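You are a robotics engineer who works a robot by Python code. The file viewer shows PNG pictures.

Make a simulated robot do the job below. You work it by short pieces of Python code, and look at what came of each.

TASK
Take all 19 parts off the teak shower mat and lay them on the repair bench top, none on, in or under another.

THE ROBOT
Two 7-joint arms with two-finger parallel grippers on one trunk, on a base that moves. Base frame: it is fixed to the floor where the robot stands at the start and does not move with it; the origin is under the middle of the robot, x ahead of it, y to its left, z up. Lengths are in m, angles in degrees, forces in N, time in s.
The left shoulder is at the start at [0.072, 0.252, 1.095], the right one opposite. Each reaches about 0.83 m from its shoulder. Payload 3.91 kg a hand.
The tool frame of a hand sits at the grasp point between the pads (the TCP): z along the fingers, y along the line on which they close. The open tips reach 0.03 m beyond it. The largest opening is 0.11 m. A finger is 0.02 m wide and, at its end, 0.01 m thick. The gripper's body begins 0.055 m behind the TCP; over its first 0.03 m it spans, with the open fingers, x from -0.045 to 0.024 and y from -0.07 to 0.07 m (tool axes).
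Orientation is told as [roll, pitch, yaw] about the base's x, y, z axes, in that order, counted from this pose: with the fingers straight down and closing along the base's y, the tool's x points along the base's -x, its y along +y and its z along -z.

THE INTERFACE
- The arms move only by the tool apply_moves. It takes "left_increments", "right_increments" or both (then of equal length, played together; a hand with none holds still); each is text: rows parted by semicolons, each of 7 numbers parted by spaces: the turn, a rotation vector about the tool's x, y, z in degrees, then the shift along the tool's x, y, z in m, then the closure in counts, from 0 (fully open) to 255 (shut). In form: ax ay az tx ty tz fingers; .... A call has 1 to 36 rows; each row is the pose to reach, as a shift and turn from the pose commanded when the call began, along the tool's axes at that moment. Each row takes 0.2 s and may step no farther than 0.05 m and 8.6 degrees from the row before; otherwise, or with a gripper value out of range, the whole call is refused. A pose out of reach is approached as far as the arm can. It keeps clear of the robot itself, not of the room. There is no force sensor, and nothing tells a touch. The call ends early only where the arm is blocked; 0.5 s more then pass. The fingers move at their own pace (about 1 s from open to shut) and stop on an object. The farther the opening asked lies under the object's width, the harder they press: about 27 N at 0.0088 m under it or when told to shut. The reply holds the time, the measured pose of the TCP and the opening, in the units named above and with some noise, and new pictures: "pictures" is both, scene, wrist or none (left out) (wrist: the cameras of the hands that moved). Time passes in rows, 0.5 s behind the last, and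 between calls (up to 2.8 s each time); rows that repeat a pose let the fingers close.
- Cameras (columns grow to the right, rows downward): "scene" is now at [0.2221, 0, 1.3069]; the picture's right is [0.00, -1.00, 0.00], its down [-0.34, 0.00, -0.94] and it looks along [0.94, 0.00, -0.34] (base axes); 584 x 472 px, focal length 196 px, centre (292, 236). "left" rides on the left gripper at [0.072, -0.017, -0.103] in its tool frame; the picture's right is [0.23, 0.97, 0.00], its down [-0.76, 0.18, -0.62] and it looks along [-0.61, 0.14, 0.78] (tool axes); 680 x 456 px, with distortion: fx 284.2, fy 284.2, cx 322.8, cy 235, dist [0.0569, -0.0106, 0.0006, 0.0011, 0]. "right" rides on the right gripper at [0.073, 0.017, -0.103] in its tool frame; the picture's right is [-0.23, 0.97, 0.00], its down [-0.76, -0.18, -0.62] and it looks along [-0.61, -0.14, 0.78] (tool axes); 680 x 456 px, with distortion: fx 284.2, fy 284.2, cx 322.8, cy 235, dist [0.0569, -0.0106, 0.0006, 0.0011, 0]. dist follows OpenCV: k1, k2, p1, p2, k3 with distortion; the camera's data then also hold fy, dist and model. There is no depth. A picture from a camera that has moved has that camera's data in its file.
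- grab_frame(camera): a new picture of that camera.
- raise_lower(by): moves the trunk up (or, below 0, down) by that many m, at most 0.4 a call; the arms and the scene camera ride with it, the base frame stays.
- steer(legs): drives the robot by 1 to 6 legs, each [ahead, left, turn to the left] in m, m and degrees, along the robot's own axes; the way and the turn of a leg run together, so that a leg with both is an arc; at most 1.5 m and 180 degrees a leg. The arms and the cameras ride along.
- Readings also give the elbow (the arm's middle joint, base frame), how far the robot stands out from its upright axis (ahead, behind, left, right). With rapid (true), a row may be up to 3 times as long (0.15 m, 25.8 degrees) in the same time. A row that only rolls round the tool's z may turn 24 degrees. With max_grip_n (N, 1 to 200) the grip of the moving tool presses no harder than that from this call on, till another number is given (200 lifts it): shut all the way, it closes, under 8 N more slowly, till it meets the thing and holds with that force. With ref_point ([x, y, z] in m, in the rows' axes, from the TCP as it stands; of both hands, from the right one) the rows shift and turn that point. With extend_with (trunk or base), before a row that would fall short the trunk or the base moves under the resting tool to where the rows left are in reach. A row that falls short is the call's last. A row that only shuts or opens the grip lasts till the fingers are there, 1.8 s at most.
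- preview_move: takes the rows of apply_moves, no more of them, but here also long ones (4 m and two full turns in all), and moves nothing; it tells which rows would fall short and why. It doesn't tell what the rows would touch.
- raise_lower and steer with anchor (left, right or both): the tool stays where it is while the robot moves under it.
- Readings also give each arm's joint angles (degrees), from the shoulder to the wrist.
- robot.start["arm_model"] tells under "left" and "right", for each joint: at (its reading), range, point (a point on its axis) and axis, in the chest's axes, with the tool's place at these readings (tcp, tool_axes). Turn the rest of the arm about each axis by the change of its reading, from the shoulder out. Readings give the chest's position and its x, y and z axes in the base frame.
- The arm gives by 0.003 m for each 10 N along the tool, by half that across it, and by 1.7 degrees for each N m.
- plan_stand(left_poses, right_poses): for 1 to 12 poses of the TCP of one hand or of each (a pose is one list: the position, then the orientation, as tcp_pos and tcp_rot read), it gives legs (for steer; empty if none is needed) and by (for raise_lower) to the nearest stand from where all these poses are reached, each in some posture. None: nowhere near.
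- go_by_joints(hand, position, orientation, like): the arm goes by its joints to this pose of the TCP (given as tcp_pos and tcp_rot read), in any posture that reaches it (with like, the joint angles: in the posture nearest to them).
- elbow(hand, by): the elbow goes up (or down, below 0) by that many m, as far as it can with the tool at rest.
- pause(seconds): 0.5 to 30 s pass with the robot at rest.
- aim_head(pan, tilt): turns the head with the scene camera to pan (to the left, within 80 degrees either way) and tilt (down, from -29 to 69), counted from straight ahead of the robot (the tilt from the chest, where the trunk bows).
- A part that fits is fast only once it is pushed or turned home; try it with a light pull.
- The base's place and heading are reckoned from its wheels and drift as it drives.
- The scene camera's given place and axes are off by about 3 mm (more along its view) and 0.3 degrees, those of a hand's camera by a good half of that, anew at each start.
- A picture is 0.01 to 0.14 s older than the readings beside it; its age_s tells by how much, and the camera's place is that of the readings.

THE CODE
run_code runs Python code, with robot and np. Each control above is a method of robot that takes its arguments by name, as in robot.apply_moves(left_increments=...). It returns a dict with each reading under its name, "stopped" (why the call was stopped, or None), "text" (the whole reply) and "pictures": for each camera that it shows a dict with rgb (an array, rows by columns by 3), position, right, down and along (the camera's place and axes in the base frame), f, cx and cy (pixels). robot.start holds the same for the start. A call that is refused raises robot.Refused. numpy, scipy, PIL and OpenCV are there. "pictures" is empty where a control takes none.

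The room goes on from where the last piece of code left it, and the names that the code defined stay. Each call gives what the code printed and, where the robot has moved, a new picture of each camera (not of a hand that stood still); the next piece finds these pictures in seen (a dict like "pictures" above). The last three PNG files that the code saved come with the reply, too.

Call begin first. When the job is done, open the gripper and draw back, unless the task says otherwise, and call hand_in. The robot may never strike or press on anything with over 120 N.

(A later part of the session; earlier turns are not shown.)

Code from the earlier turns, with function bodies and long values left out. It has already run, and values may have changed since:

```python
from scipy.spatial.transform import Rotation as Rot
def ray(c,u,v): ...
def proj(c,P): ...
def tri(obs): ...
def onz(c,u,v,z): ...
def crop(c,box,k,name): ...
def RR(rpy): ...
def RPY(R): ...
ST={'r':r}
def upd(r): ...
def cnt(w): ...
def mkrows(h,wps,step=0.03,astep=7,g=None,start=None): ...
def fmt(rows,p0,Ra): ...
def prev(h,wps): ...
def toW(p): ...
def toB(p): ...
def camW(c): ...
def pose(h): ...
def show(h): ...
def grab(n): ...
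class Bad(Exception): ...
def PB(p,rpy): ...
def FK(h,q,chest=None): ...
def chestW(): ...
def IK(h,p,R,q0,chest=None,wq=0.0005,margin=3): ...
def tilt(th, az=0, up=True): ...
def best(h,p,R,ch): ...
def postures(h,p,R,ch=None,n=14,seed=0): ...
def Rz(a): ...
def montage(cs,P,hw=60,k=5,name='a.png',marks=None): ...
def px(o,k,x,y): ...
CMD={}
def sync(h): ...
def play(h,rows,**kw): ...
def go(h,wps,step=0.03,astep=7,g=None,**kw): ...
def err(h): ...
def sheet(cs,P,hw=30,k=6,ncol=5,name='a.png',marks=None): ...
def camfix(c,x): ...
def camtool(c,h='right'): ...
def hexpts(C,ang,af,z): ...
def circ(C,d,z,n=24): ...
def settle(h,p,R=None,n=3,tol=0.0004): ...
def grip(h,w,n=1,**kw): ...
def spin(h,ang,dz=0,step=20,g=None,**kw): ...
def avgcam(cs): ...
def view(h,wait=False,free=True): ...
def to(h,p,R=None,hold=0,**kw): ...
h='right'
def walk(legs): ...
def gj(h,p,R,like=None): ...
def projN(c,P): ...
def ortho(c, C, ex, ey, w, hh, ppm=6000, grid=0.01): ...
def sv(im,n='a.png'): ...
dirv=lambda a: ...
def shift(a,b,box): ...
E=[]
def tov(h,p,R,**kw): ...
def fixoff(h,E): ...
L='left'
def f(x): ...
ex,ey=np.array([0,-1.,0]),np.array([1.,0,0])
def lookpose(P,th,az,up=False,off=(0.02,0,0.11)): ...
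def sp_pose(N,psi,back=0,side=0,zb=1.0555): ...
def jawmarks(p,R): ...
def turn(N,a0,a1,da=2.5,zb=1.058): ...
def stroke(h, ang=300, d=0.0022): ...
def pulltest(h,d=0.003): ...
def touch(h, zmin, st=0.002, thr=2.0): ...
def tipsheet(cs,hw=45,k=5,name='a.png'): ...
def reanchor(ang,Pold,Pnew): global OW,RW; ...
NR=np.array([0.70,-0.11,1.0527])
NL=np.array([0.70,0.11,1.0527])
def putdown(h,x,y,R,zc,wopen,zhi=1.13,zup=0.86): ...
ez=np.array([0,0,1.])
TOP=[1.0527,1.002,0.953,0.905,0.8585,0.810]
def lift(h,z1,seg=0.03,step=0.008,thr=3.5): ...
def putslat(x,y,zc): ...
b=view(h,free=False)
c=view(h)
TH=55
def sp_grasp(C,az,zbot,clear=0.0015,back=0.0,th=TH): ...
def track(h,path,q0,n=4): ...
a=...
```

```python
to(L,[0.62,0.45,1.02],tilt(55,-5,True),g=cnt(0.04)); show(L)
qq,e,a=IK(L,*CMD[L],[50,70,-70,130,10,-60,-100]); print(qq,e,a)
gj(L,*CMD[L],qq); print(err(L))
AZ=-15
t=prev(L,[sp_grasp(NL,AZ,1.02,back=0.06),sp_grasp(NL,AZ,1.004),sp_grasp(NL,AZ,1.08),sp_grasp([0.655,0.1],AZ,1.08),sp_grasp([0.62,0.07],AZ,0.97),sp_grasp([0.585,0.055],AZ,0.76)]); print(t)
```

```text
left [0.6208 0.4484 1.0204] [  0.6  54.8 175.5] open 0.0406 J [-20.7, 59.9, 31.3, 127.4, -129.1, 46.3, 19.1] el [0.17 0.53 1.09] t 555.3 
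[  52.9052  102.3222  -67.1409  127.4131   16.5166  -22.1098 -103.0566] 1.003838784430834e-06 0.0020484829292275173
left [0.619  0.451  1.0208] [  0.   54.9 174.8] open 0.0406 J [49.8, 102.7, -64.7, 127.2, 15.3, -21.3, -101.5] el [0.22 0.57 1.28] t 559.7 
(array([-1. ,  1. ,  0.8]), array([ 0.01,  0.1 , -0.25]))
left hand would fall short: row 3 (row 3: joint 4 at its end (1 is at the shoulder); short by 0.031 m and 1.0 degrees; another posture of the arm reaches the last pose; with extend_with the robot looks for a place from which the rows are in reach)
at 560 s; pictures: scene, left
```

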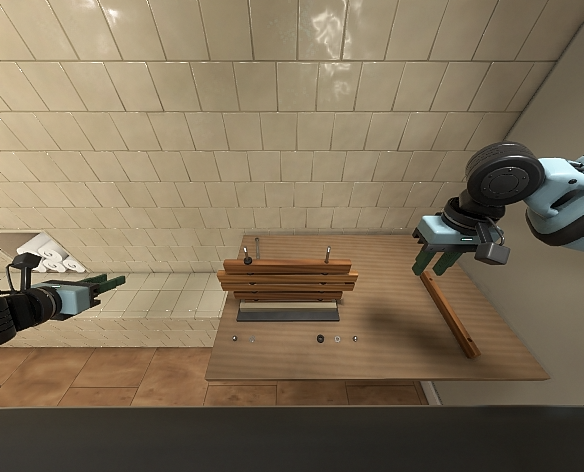

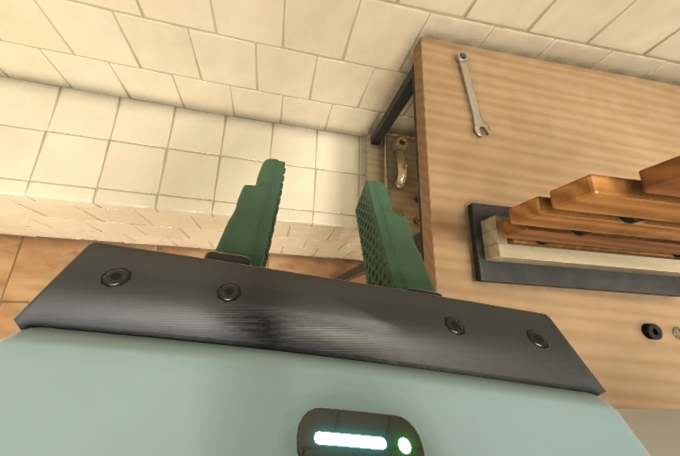

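```python
t=prev(L,[sp_grasp([0.72,0.3],AZ,1.09),sp_grasp(NL,AZ,1.085),sp_grasp(NL,AZ,1.004),sp_grasp(NL,AZ,1.08),sp_grasp([0.69,0.065],AZ,1.08),sp_grasp([0.645,0.055],AZ,1.025),sp_grasp([0.62,0.055],AZ,0.93),sp_grasp([0.585,0.055],AZ,0.85),sp_grasp([0.585,0.055],AZ,0.755)]); print(t)
if t.startswith('every'):
    E.clear()
    for w in [sp_grasp([0.72,0.3],AZ,1.09),sp_grasp([0.71,0.18],AZ,1.09),sp_grasp(NL,AZ,1.085)]: a=tov(L,*w)
    show(L); print(np.array(E)); fixoff(L,E)
    sv(np.hstack([ortho(a,[0.70,0.11,z],ex,ey,0.05,0.05,ppm=10000,grid=0.005) for z in (1.064,1.015)]),'b.png')
```

```text
every row is in reach
left [0.6831 0.115  1.1134] [ -0.5  55.1 164.8] open 0.0406 J [68.2, 38.2, -53.6, 133.3, 27.5, -89.3, -124.4] el [0.47 0.43 1.09] t 563.9 
[[ 0.3   0.2  -0.2   0.22 -0.06  0.08]
 [ 0.4  -0.3  -0.8   0.14 -0.14  0.1 ]
 [-0.4   0.6   1.9   0.25 -0.17  0.16]]
offset [ 0.1   0.17  0.3   0.2  -0.12  0.11]
at 564 s; pictures: scene, left, b.png
```

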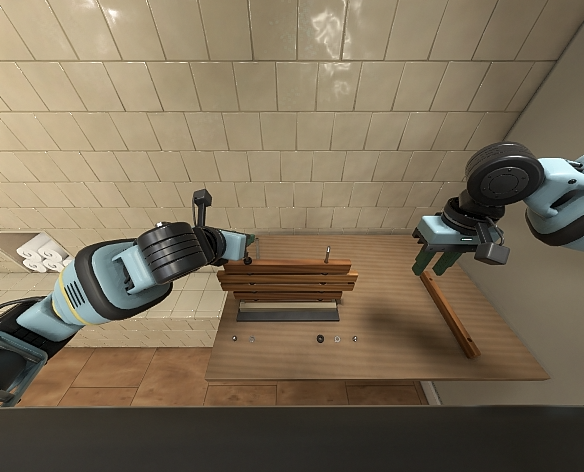

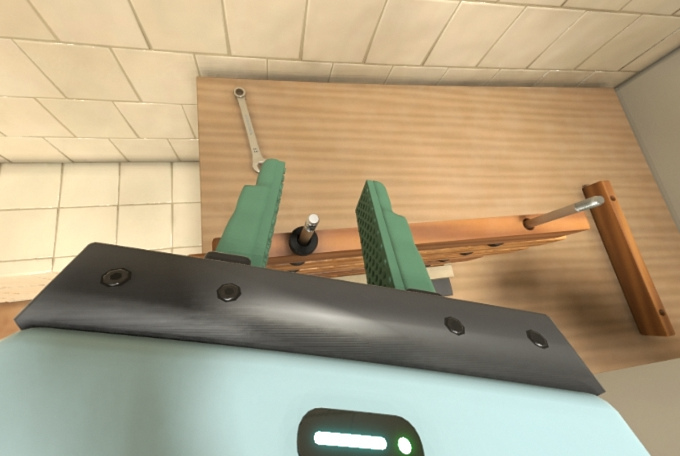

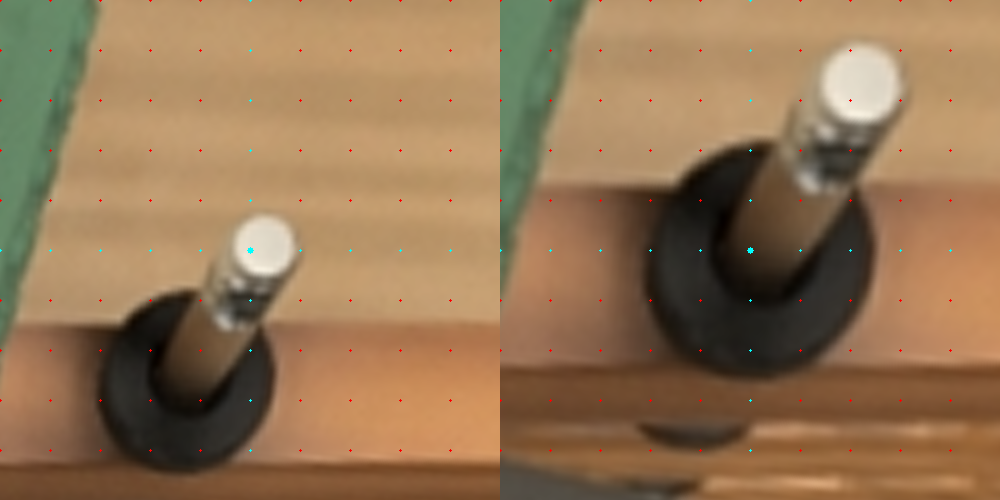

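```python
NL=np.array([0.70,0.1088,1.0527])
CZ=sp_grasp(NL,AZ,0,clear=0)[0][2]; print(CZ)
def pick_spacer(h,N,az,ztop,probe=True):
    to(h,*sp_grasp(N,az,ztop+0.009,clear=0),step=0.015,g=cnt(0.038)); print(err(h))
    z=touch(h,ztop-0.007+CZ); zc=min(z,CMD[h][0][2]+0.003)-CZ; print('slat top by touch %.4f'%zc)
    to(h,*sp_grasp(N,az,zc,clear=0.0015)); a=view(h)
    w=grip(h,0); b=view(h,free=False); print('grip',w,err(h))
    if not 0.019<w<0.024: tipsheet([a,b]); raise Bad('grip')
    lift(h,CMD[h][0][2]+0.012,step=0.003); c=view(h); tipsheet([a,b,c])
pick_spacer(L,NL,AZ,1.004)
```

```text
0.024989237511276803
(array([-0. , -0.8, -1. ]), array([-0.34,  0.3 ,  0.18]))
touch [(np.float64(1.036), np.float64(0.5)), (np.float64(1.034), np.float64(1.0)), (np.float64(1.032), np.float64(-1.2)), (np.float64(1.03), np.float64(0.0)), (np.float64(1.028), np.float64(1.8))]
slat top by touch 1.0048
grip 0.0216 (array([-1.1, -0.6,  0.3]), array([-0.23,  0.47,  0.06]))
  z 1.043 [ 0.2 -0.7 -0.3] 0.0216
at 570 s; pictures: scene, left, a.png
```

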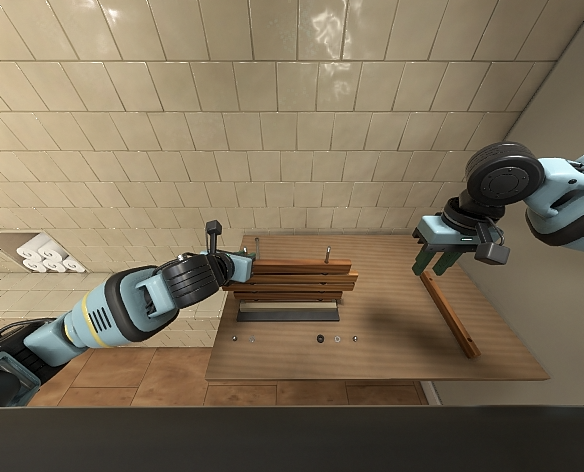

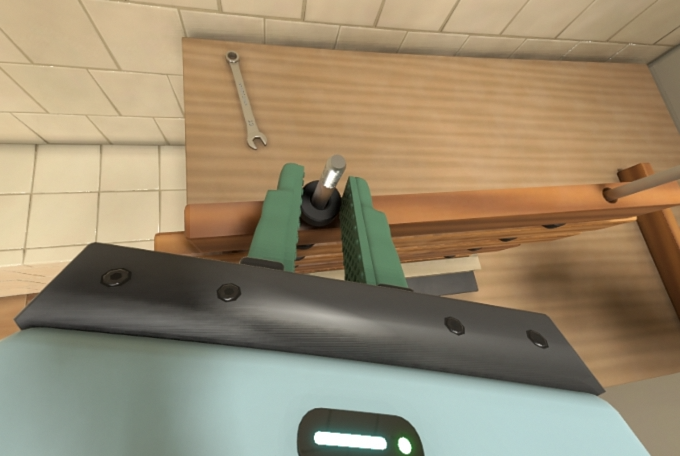

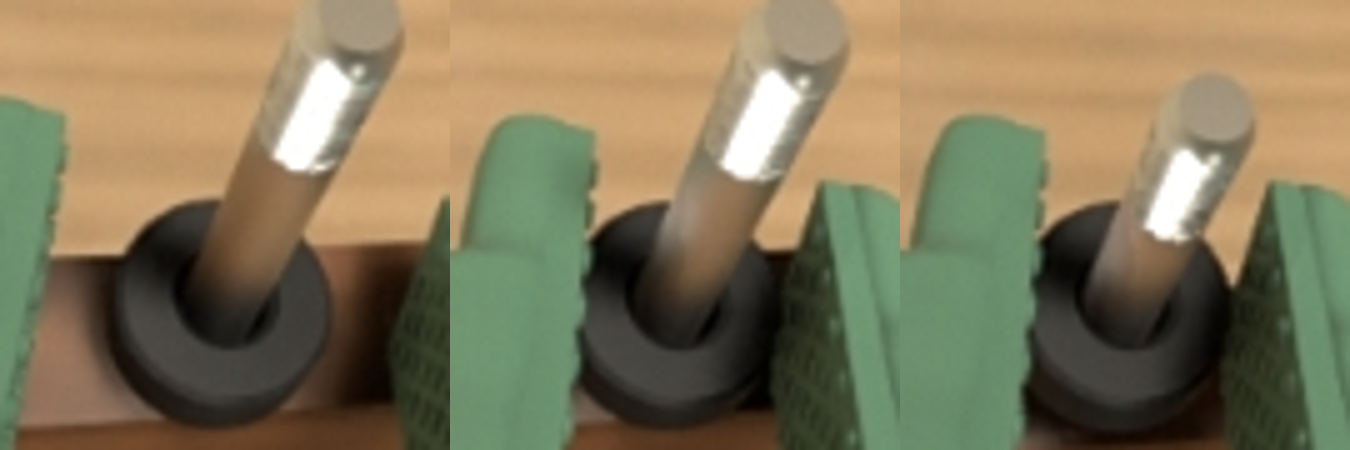

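```python
def place_spacer(h,N,az,x,y,az2=None):
    az2=az if az2 is None else az2
    lift(h,1.08+CZ,seg=0.05,step=0.012); w=ST['r'][h+'_opening']; c0=view(h)
    sg=1 if h==L else -1
    go(h,[sp_grasp([0.69,sg*0.065],az,1.08),sp_grasp([0.645,sg*0.055],az,1.025),sp_grasp([0.62,sg*0.055],az,0.93),sp_grasp([x,y],az2,0.84),sp_grasp([x,y],az2,0.785)],step=0.025,astep=5); show(h)
    to(h,*sp_grasp([x,y],az2,0.766),step=0.008); c1=view(h)
    z=touch(h,0.754+CZ); p=CMD[h][0].copy(); p[2]=min(z,p[2]+0.0025); to(h,p); print('touch corner z %.4f'%(z-CZ),'held',w,ST['r'][h+'_opening'])
    grip(h,0.034); c2=view(h); to(h,p+[0,0,0.05],step=0.012); c3=view(h); tipsheet([c0,c1,c2,c3],hw=55,k=3)
place_spacer(L,NL,AZ,0.585,0.055)
```

```text
z 1.093 [-0.1 -0.5 -0. ] 0.0216
  z 1.105 [-0.6 -0.5  0.4] 0.0216
left [0.5681 0.0586 0.8119] [  0.7  54.7 165.2] open 0.0216 J [39.4, 33.9, -84.7, 116.5, -25.2, -68.6, -99.6] el [0.36 0.4  0.97] t 575.6 
touch [(np.float64(0.7905), np.float64(1.5)), (np.float64(0.7885), np.float64(0.0)), (np.float64(0.7865), np.float64(1.5)), (np.float64(0.7845), np.float64(1.6)), (np.float64(0.7825), np.float64(3.5))]
touch corner z 0.7610 held 0.0216 0.0216
at 582 s; pictures: scene, left, a.png
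```

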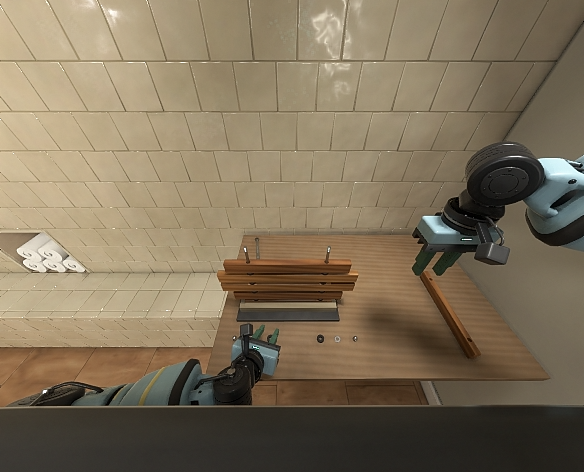

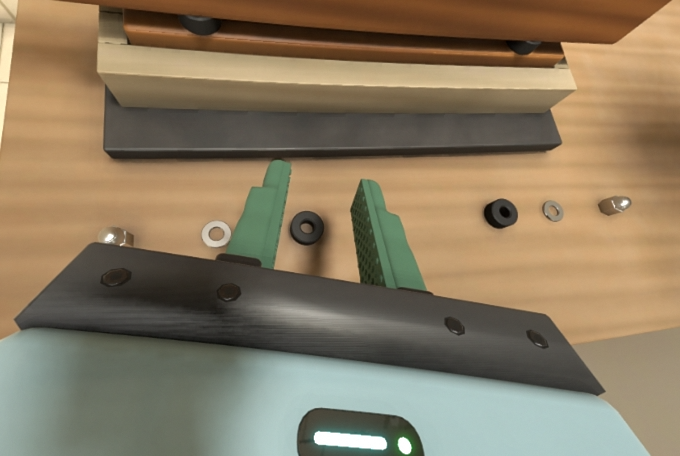

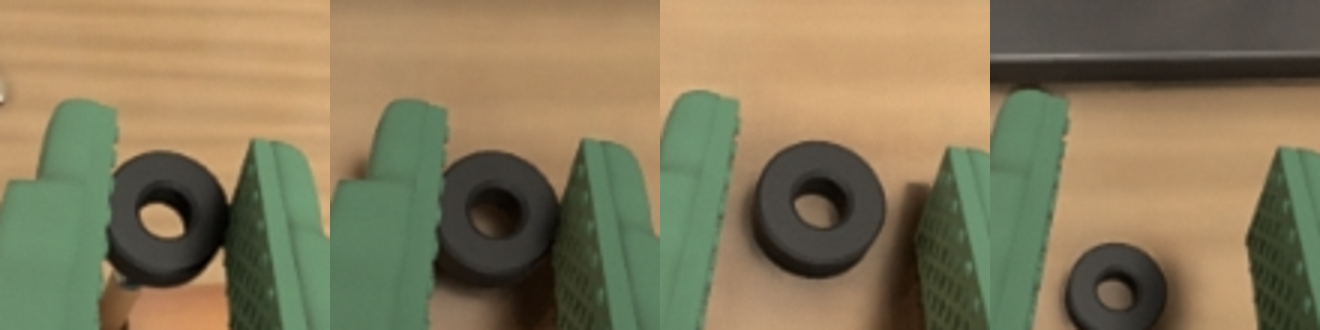

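```python
TOP=[1.0527,1.0047,0.9567,0.9087,0.8607,0.8127]
def parkL(): go(L,[sp_grasp([0.585,0.12],AZ,0.87),sp_grasp([0.61,0.27],AZ,0.89)]); show(L)
parkL()
def pick_slat(i,y=0.0):
    go(h,[([0.68,-0.2,1.13],Rz(50)),([0.70,y,1.13],Rz(90))],g=cnt(0.04)); to(h,[0.70,y,TOP[i]+0.05],step=0.02); show(h); a=view(h); print(err(h))
    sv(ortho(a,[0.70,0,TOP[i]],ex,ey,0.2,0.06,ppm=5000,grid=0.01),'b.png')
    to(h,[0.70,y,TOP[i]+0.003],step=0.012); print(err(h)); w=grip(h,0); print(w,err(h)); show(h)
    if not 0.017<w<0.022: raise Bad('grip')
    lift(h,TOP[i]+0.015,step=0.003)
pick_slat(1); lift(h,1.135,step=0.01); sv(view(L)['rgb'])
```

```text
left [0.5934 0.2756 0.9171] [  0.6  54.7 165.2] open 0.0347 J [44.2, 76.6, -73.8, 134.3, -9.4, -44.2, -97.3] el [0.29 0.55 1.15] t 583.8 
right [ 0.7009 -0.      1.0538] [ 0.1  0.  90. ] open 0.0398 J [105.6, 7.8, -90.6, 78.0, 92.0, -90.1, -19.6] el [ 0.57 -0.28  1.24] t 589.7 
(array([ 0.9, -0. , -0.9]), array([ 0.  ,  0.1 , -0.05]))
(array([ 0.4,  0.3, -0.5]), array([-0.1 ,  0.1 , -0.05]))
0.0199 (array([ 0.4,  0.2, -0.3]), array([-0.1 ,  0.1 , -0.05]))
right [0.7004 0.0002 1.0074] [ 0.1  0.1 90. ] open 0.0199 J [101.2, 7.6, -92.6, 77.6, 88.3, -86.7, -19.8] el [ 0.57 -0.28  1.22] t 591.4 
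  z 1.020 [ 2. -0.  0.] 0.0198
  z 1.050 [ 1.4 -0.8  0.7] 0.0198
  z 1.080 [-0.1 -0.2  0.7] 0.0198
  z 1.110 [ 1.7 -1.2  0.4] 0.0198
  z 1.135 [ 1.  -0.  -0.9] 0.0198
at 597 s; pictures: scene, right, left, b.png, a.png
```

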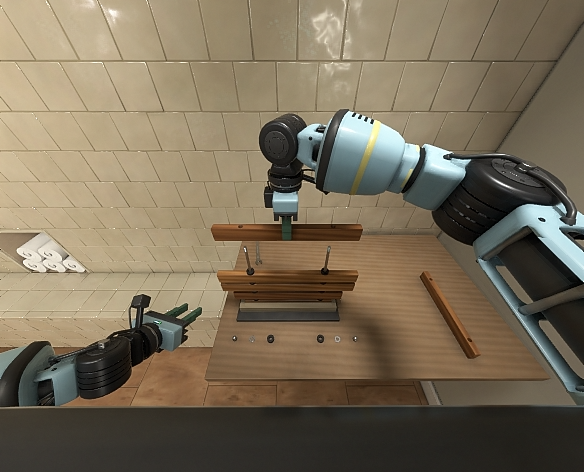

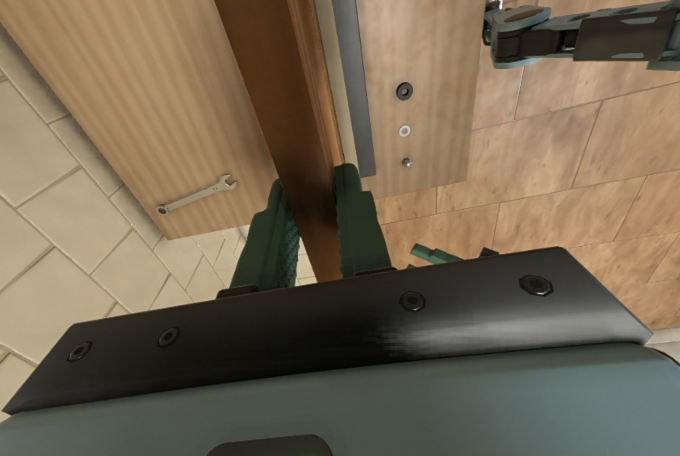

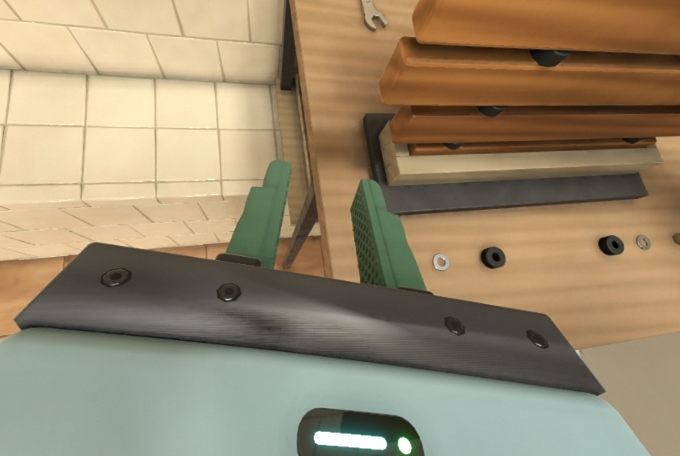

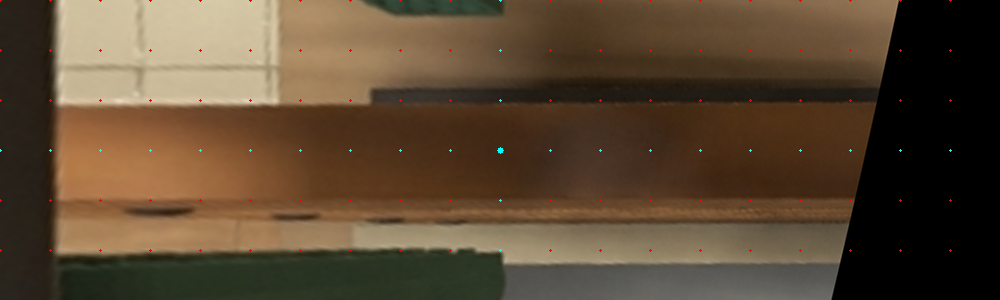

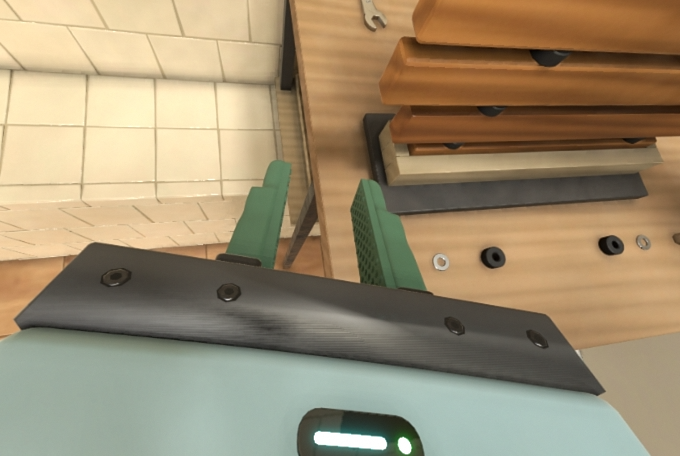

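```python
go(h,[([0.70,-0.40,1.135],Rz(90))],step=0.025); putslat(0.71,-0.485,0.801)
```

```text
right [ 0.7094 -0.4849  0.83  ] [ 0.3  0.2 -0.1] open 0.0198 J [82.3, 55.4, -94.9, 67.7, 87.2, -64.6, 13.5] el [ 0.44 -0.52  1.15] t 607.1 
touch [(np.float64(0.805), np.float64(-0.8)), (np.float64(0.803), np.float64(-0.7)), (np.float64(0.801), np.float64(0.0)), (np.float64(0.799), np.float64(1.9))]
touch z 0.8009
right [ 0.7101 -0.4844  0.8712] [ 0.2  0.1 -0. ] open 0.0355 J [86.5, 58.6, -94.5, 73.0, 87.0, -68.9, 15.3] el [ 0.43 -0.53  1.17] t 613.2
at 613 s; pictures: scene, right
```

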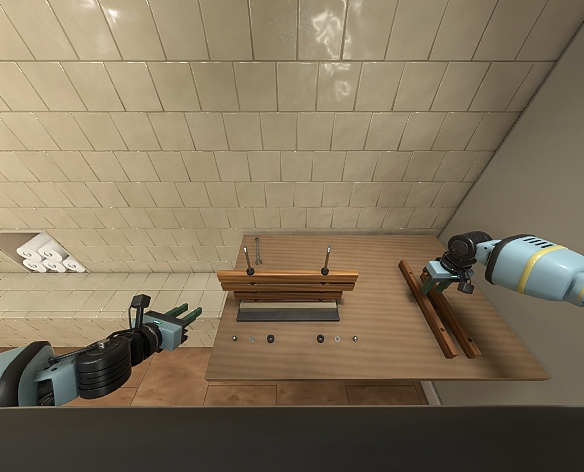

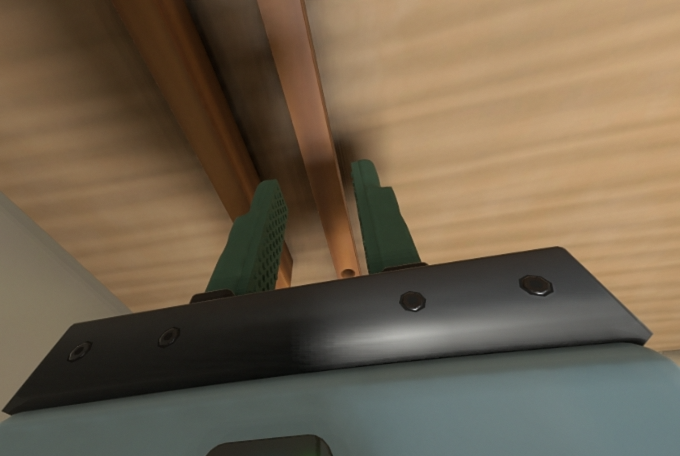

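```python
go(h,[([0.68,-0.42,1.0],None),([0.66,-0.36,1.1],Rz(90))]); show(h)
def approach(h,N,az,ztop):
    sg=1 if h==L else -1
    path=[sp_grasp([0.645,N[1]+sg*0.013],az,max(ztop+0.012,0.87)),sp_grasp([0.645,N[1]+sg*0.013],az,ztop+0.016),sp_grasp(N,az,ztop+0.016,back=0.03)]
    t=prev(h,path+[sp_grasp(N,az,ztop),sp_grasp(N,az,1.08)])
    if not t.startswith('every'): raise Bad(t)
    go(h,path,g=cnt(0.04),step=0.025); a=view(h); print(err(h))
    sv(ortho(a,[N[0],N[1],ztop+0.01],ex,ey,0.05,0.05,ppm=8000,grid=0.005),'b.png')
    to(h,*sp_grasp(N,az,ztop+0.012),step=0.01)
approach(L,NL,AZ,TOP[2]); pick_spacer(L,NL,AZ,TOP[2])
```

```text
right [ 0.6597 -0.3612  1.1003] [-0.2  0.1 89.8] open 0.0355 J [108.1, 62.5, -86.2, 104.9, 93.8, -96.8, -47.0] el [ 0.42 -0.55  1.25] t 617.1 
(array([ 1.3, -0.3, -0.7]), array([-0.12,  0.45, -0.08]))
(array([-0.1, -0.2, -0.4]), array([-0.23,  0.27, -0.16]))
touch [(np.float64(0.9887), np.float64(-0.3)), (np.float64(0.9867), np.float64(-0.1)), (np.float64(0.9847), np.float64(1.0)), (np.float64(0.9827), np.float64(1.1)), (np.float64(0.9807), np.float64(1.0)), (np.float64(0.9787), np.float64(2.8))]
slat top by touch 0.9565
grip 0.0215 (array([0.7, 0.8, 1.5]), array([-0.2 ,  0.16, -0.18]))
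  z 0.995 [0.4 0.5 1.6] 0.0215
at 627 s; pictures: scene, right, left, b.png, a.png
```

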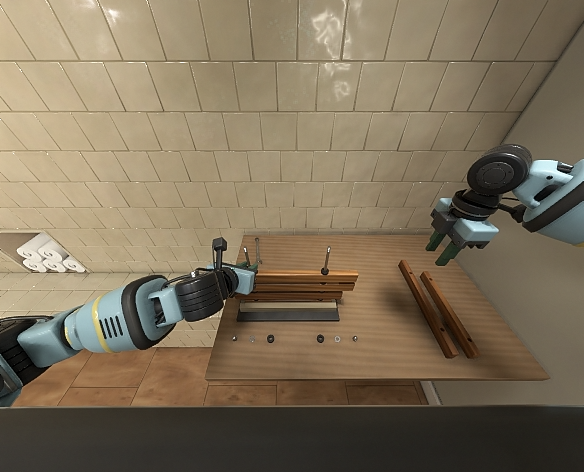

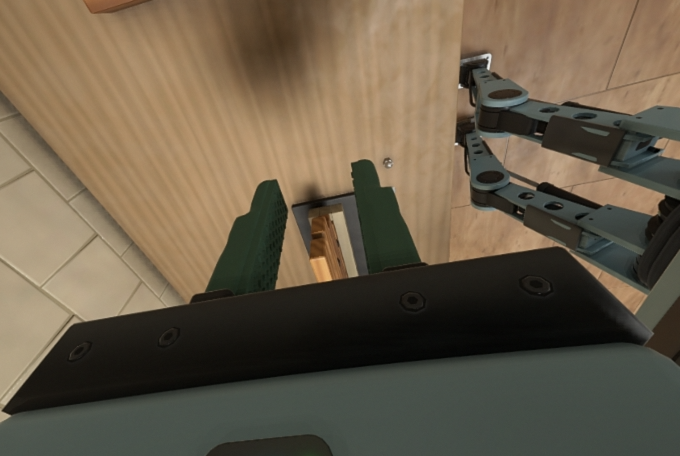

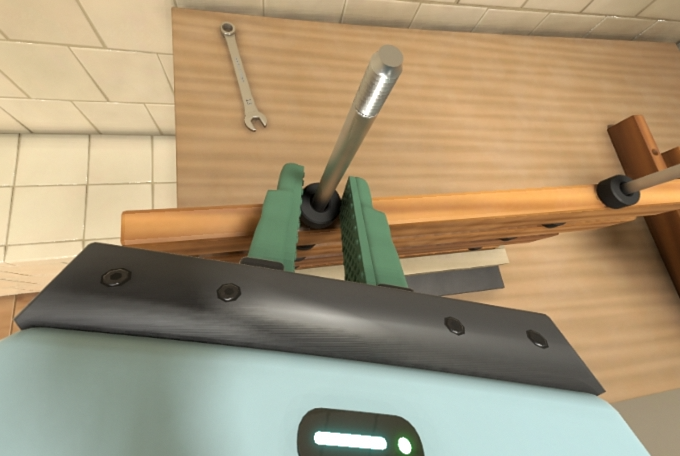

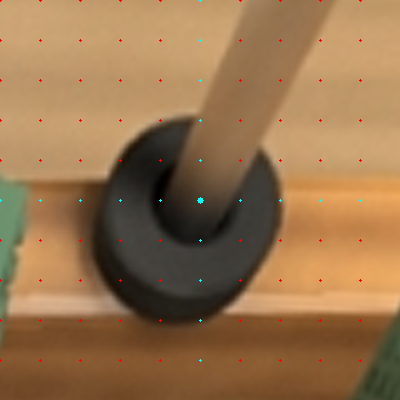

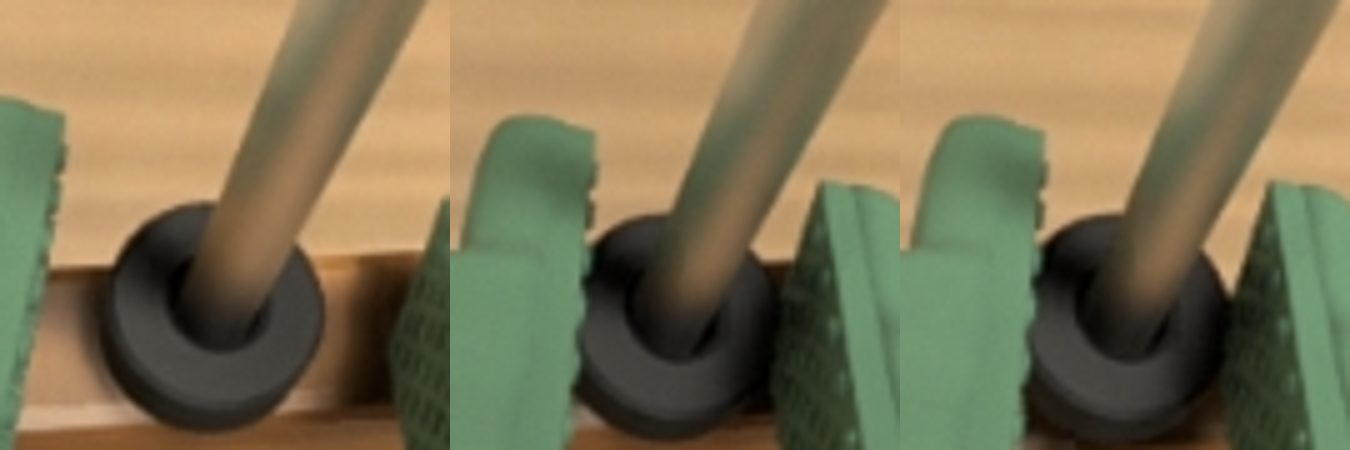

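```python
place_spacer(L,NL,AZ,0.585,0.002); parkL()
AZR=15
print(prev(h,[([0.68,-0.3,1.12],Rz(170)),sp_grasp([0.71,-0.24],AZR,1.085),sp_grasp(NR,AZR,1.085),sp_grasp(NR,AZR,TOP[2]),sp_grasp(NR,AZR,1.08),sp_grasp([0.69,-0.065],AZR,1.08),sp_grasp([0.645,-0.055],AZR,1.025),sp_grasp([0.62,-0.055],AZR,0.93),sp_grasp([0.585,-0.052],AZR,0.755)]))
```

```text
z 1.045 [-0.5  0.3  0.4] 0.0215
  z 1.095 [-0.2 -0.2  0.1] 0.0215
  z 1.105 [ 0.2 -0.   1.9] 0.0215
left [0.5667 0.0063 0.8119] [  0.4  54.8 165.1] open 0.0215 J [48.3, 24.7, -94.7, 111.7, -22.3, -76.1, -93.6] el [0.41 0.35 0.97] t 634.3 
touch [(np.float64(0.7905), np.float64(0.8)), (np.float64(0.7885), np.float64(0.3)), (np.float64(0.7865), np.float64(1.4)), (np.float64(0.7845), np.float64(2.9))]
touch corner z 0.7624 held 0.0215 0.0215
left [0.5936 0.2748 0.9172] [  0.4  54.9 165.4] open 0.0345 J [56.3, 77.4, -87.0, 134.5, -11.1, -44.7, -93.3] el [0.3  0.56 1.16] t 642.6 
every row is in reach
at 643 s; pictures: scene, left, a.png
```

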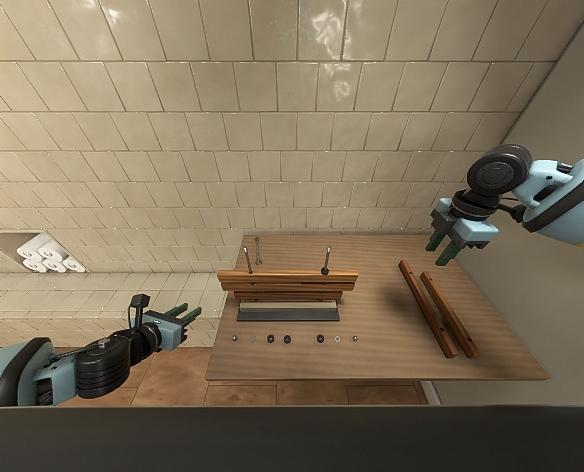

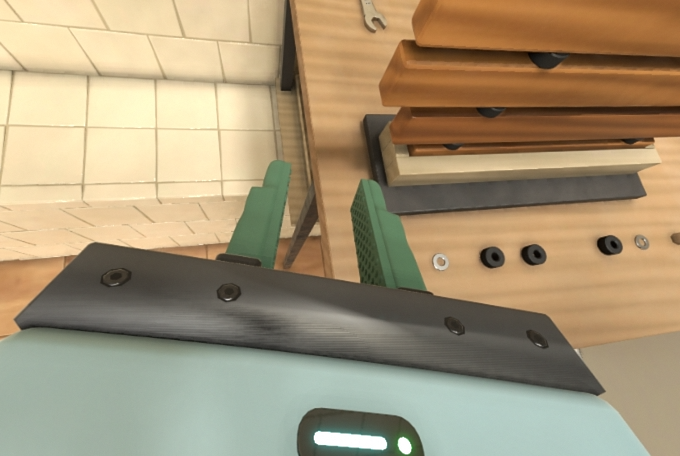

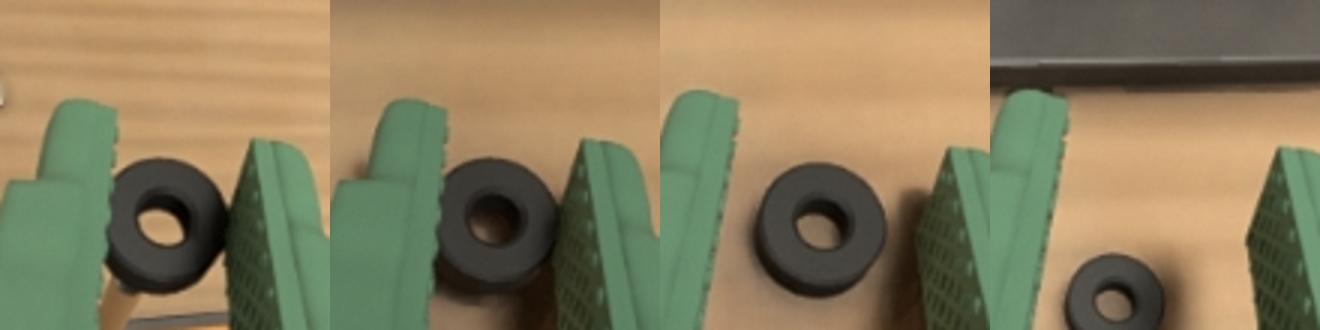

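```python
def pick_spacer(h,N,az,ztop,clear=0.0007):
    to(h,*sp_grasp(N,az,ztop+0.007,clear=0),step=0.015,g=cnt(0.038)); print(err(h))
    z=touch(h,ztop-0.007+CZ); zc=min(z,CMD[h][0][2]+0.003)-CZ; print('slat top by touch %.4f'%zc)
    to(h,*sp_grasp(N,az,zc,clear=clear)); a=view(h)
    w=grip(h,0); b=view(h,free=False); print('grip',w,err(h))
    if not 0.019<w<0.024: tipsheet([a,b]); raise Bad('grip')
    lift(h,CMD[h][0][2]+0.012,step=0.003); c=view(h); tipsheet([a,b,c])
def over_right():
    go(h,[([0.68,-0.3,1.12],Rz(170)),sp_grasp([0.71,-0.24],AZR,1.085),sp_grasp(NR,AZR,1.085)],g=cnt(0.04),step=0.025); a=view(h); show(h); print(err(h))
    return a
a=over_right()
sv(np.hstack([ortho(a,[0.70,-0.11,z],ex,ey,0.05,0.05,ppm=10000,grid=0.005) for z in (1.064,0.967)]),'b.png')
```

```text
right [ 0.6828 -0.1154  1.1108] [  -0.4   55.1 -165.4] open 0.0396 J [98.1, 41.6, -86.3, 132.0, 32.6, -79.6, -100.5] el [ 0.5  -0.46  1.21] t 648.5 
(array([-0.7, -1. , -0.7]), array([ 0.25, -0.04, -0.12]))
at 648 s; pictures: scene, right, b.png
```

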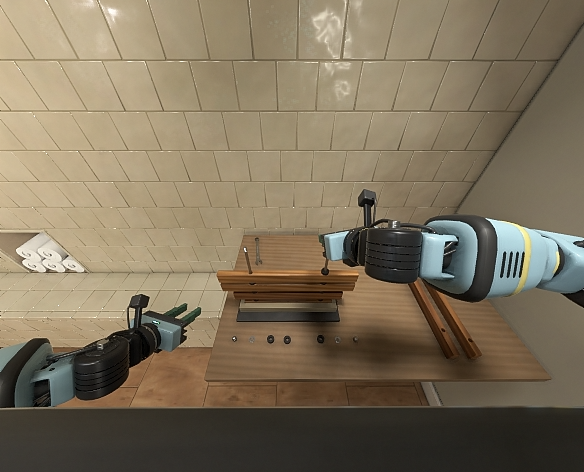

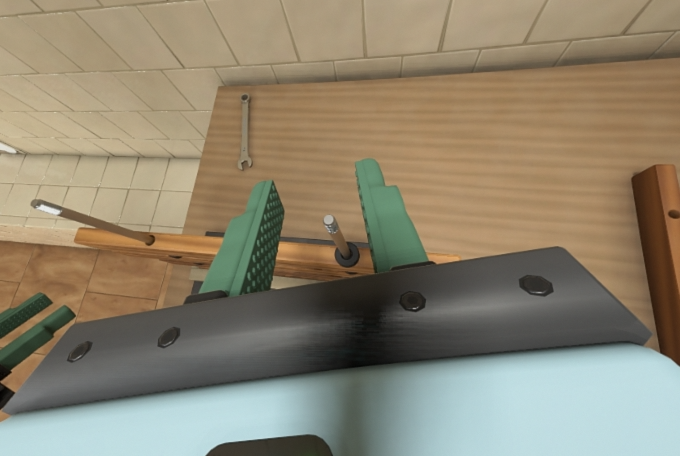

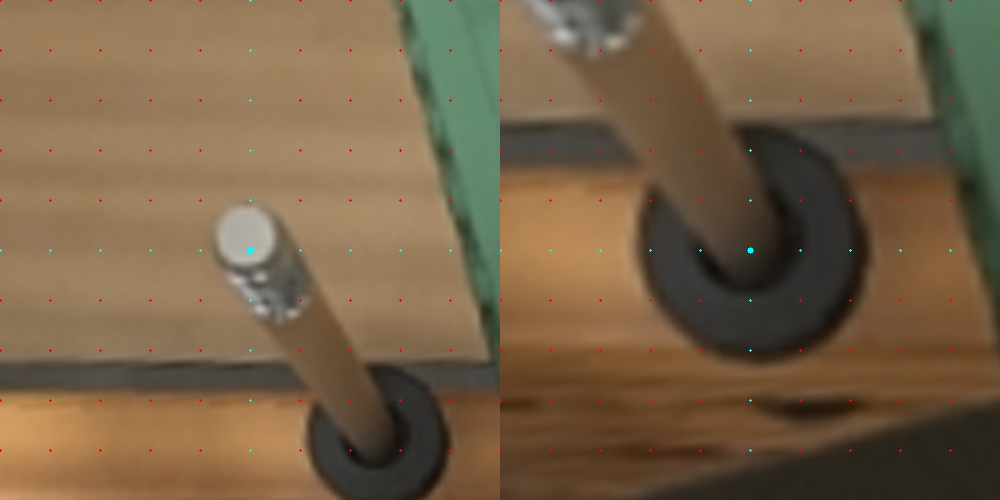

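```python
NR=np.array([0.701,-0.1098,1.0527])
pick_spacer(h,NR,AZR,TOP[2])
```

```text
(array([ 1.4,  0.7, -1. ]), array([ 0.25, -0.04, -0.12]))
touch [(np.float64(0.9867), np.float64(-0.8)), (np.float64(0.9847), np.float64(0.0)), (np.float64(0.9827), np.float64(-0.6)), (np.float64(0.9807), np.float64(1.0)), (np.float64(0.9787), np.float64(3.0))]
slat top by touch 0.9567
grip 0.0214 (array([-0.7, -0.2,  0.1]), array([ 0.22,  0.06, -0.22]))
  z 0.994 [ 0.1 -0.4  0.8] 0.0214
at 656 s; pictures: scene, right, a.png
```

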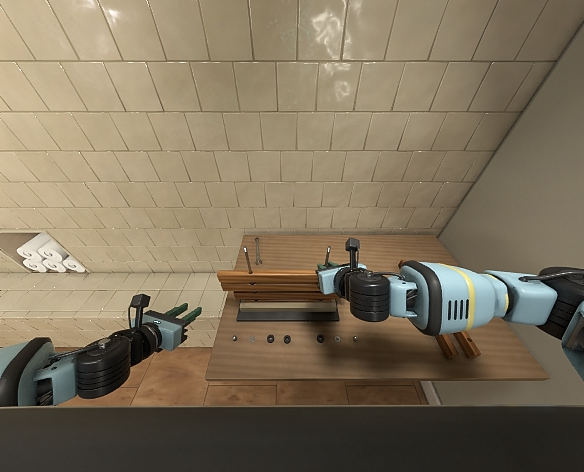

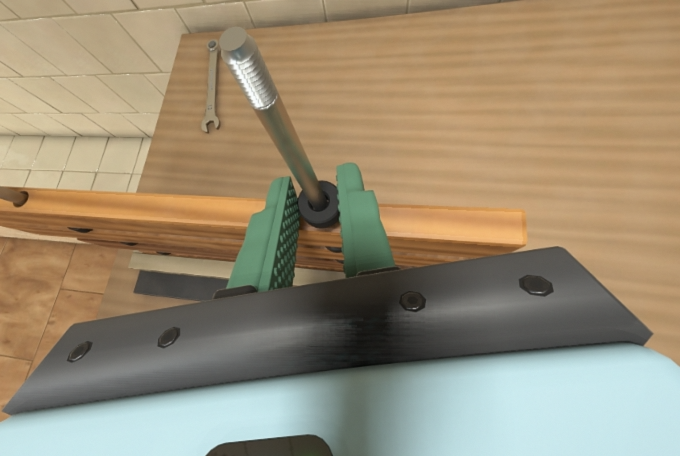

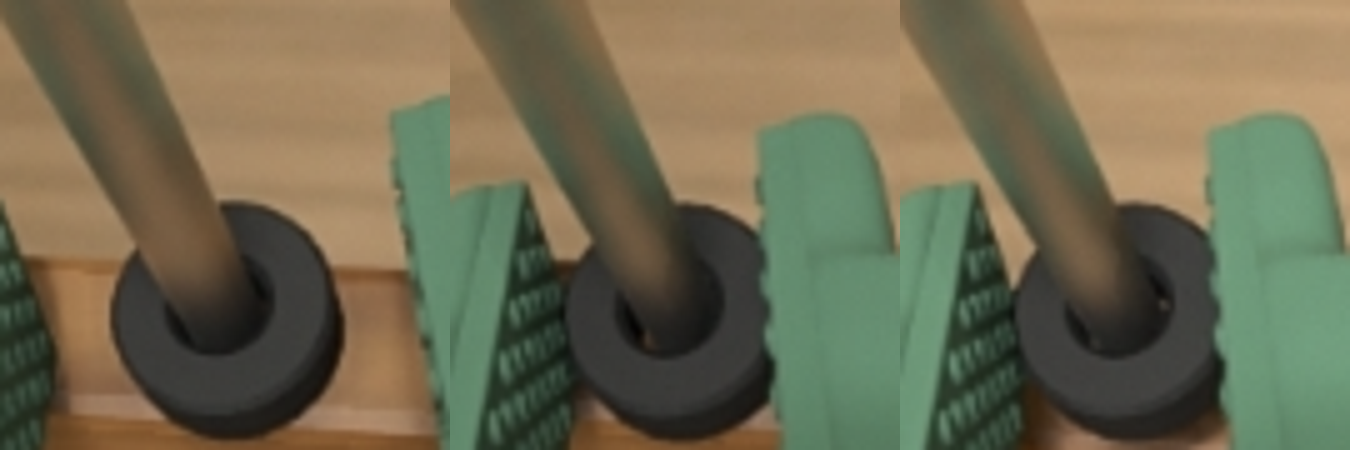

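```python
place_spacer(h,NR,AZR,0.585,-0.052)
def right_upright():
    path=[sp_grasp([0.60,-0.10],AZR,0.88),sp_grasp([0.635,-0.27],AZR,0.92),([0.66,-0.32,1.02],tilt(30,0,True)),([0.66,-0.3,1.12],Rz(150)),([0.66,-0.28,1.13],Rz(90))]
    t=prev(h,path)
    if not t.startswith('every'): raise Bad(t)
    go(h,path); show(h)
right_upright()
```

```text
z 1.044 [-0.8 -0.7 -0.5] 0.0214
  z 1.094 [ 0.5 -0.4 -0.4] 0.0214
  z 1.105 [-1.6 -0.7 -1.2] 0.0214
right [ 0.5693 -0.0568  0.8119] [  -0.3   55.  -165.5] open 0.0214 J [66.5, 24.5, -115.4, 113.9, -16.3, -80.8, -75.0] el [ 0.48 -0.38  1.03] t 662.6 
touch [(np.float64(0.7905), np.float64(-0.7)), (np.float64(0.7885), np.float64(0.0)), (np.float64(0.7865), np.float64(0.6)), (np.float64(0.7845), np.float64(1.4)), (np.float64(0.7825), np.float64(3.3))]
touch corner z 0.7608 held 0.0214 0.0214
right [ 0.6596 -0.2802  1.1307] [ 0.   0.  89.7] open 0.0335 J [126.8, 51.8, -104.8, 106.2, 104.4, -89.5, -36.9] el [ 0.45 -0.51  1.32] t 675.0
at 675 s; pictures: scene, right, a.png
```

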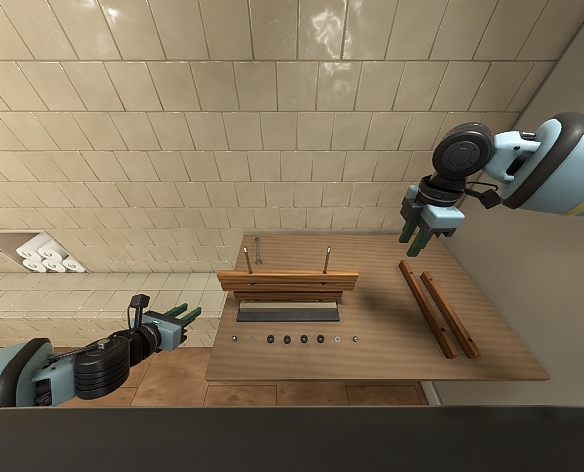

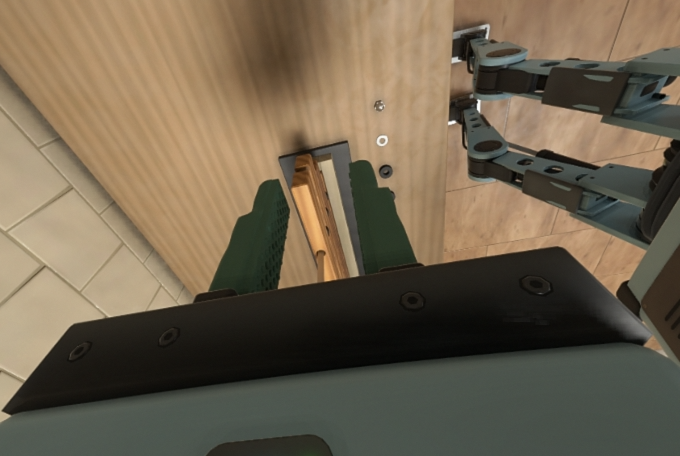

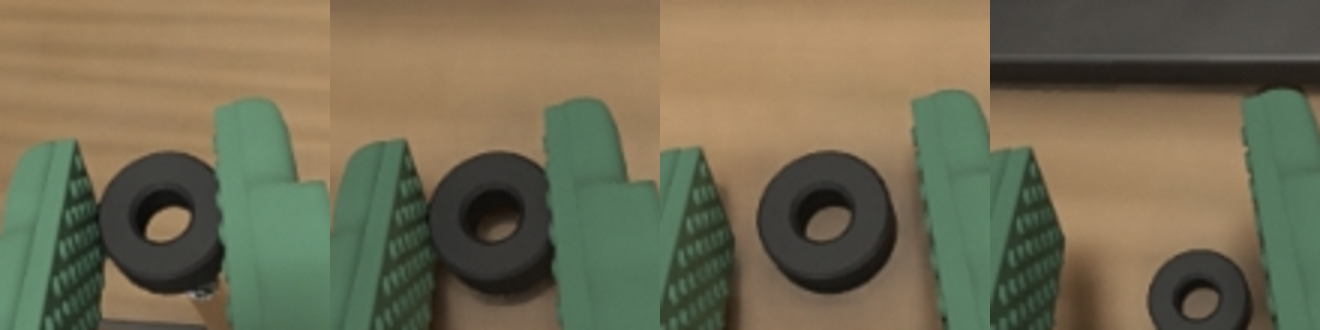

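```python
sc=camW(robot.grab_frame(camera='scene')['pictures']['scene']); p,R=pose(h)
sv(ortho(sc,[0.643,p[1]-0.05,p[2]+0.12],ex,ez,0.3,0.3,ppm=3000,grid=0.01))
```

```text
at 675 s; pictures: a.png
```

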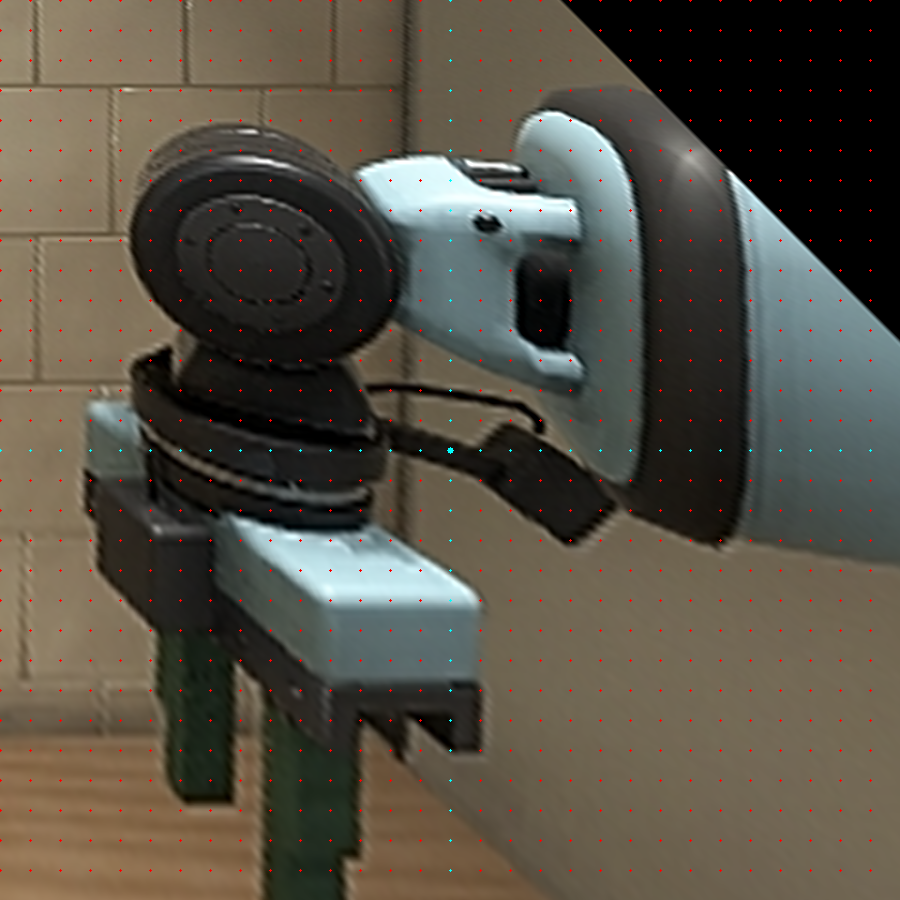

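```python
def clearance(h,q=None):
    q=ST['r'][h+'_joint angles'] if q is None else q
    pts=FK(h,q)[2]; el,wr=pts[3],pts[5]
    A=np.array([el+(wr-el)*t for t in np.linspace(0,1,30)])
    return [round(float(min(np.linalg.norm(A-[0.70,y,z],axis=1).min() for z in np.linspace(0.81,1.065,26)))-0.06,3) for y in (-0.11,0.11)]
def pick_slat(i,y=0.012,minclear=0.012):
    go(h,[([0.68,-0.2,1.13],Rz(90)),([0.70,y,1.13],Rz(90))],g=cnt(0.04))
    z=1.13
    while z>TOP[i]+0.0501:
        z=max(z-0.06,TOP[i]+0.05); to(h,[0.70,y,z],step=0.02); print('z',round(z,3),'clear',clearance(h))
    q,e,a=IK(h,np.array([0.70,y,TOP[i]+0.003]),Rz(90),ST['r']['right_joint angles']); cl=clearance(h,q); print('predicted',cl); show(h)
    a=view(h); sv(ortho(a,[0.70,0,TOP[i]],ex,ey,0.2,0.06,ppm=5000,grid=0.01),'b.png')
    if min(cl)<minclear: raise Bad('clearance')
    grab_slat(i,y)
def grab_slat(i,y=0.012):
    to(h,[0.70,y,TOP[i]+0.003],step=0.012); print(err(h),clearance(h)); w=grip(h,0); print(w,err(h)); show(h)
    if not 0.017<w<0.022: raise Bad('grip')
    lift(h,TOP[i]+0.015,step=0.003)
pick_slat(2); sv(view(L)['rgb'])
```

```text
z 1.07 clear [0.155, 0.159]
z 1.01 clear [0.105, 0.108]
z 1.007 clear [0.103, 0.105]
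predicted [0.065, 0.069]
right [0.7001 0.0119 1.0068] [ 0.   0.  89.8] open 0.0406 J [110.8, 4.0, -107.1, 75.8, 101.3, -75.8, -20.5] el [ 0.57 -0.26  1.27] t 680.5 
(array([-1.7, -1.2,  1.2]), array([ 0.  ,  0.  , -0.15])) [0.065, 0.071]
0.0198 (array([-1.6, -1.2,  1.3]), array([ 0.  ,  0.  , -0.15]))
right [0.6984 0.0108 0.961 ] [ 0.   0.  89.8] open 0.0198 J [107.2, 3.0, -110.2, 74.6, 98.9, -71.6, -20.3] el [ 0.57 -0.25  1.24] t 682.4 
  z 0.972 [ 0.5 -0.6  0.9] 0.0198
at 684 s; pictures: scene, right, b.png, a.png
```

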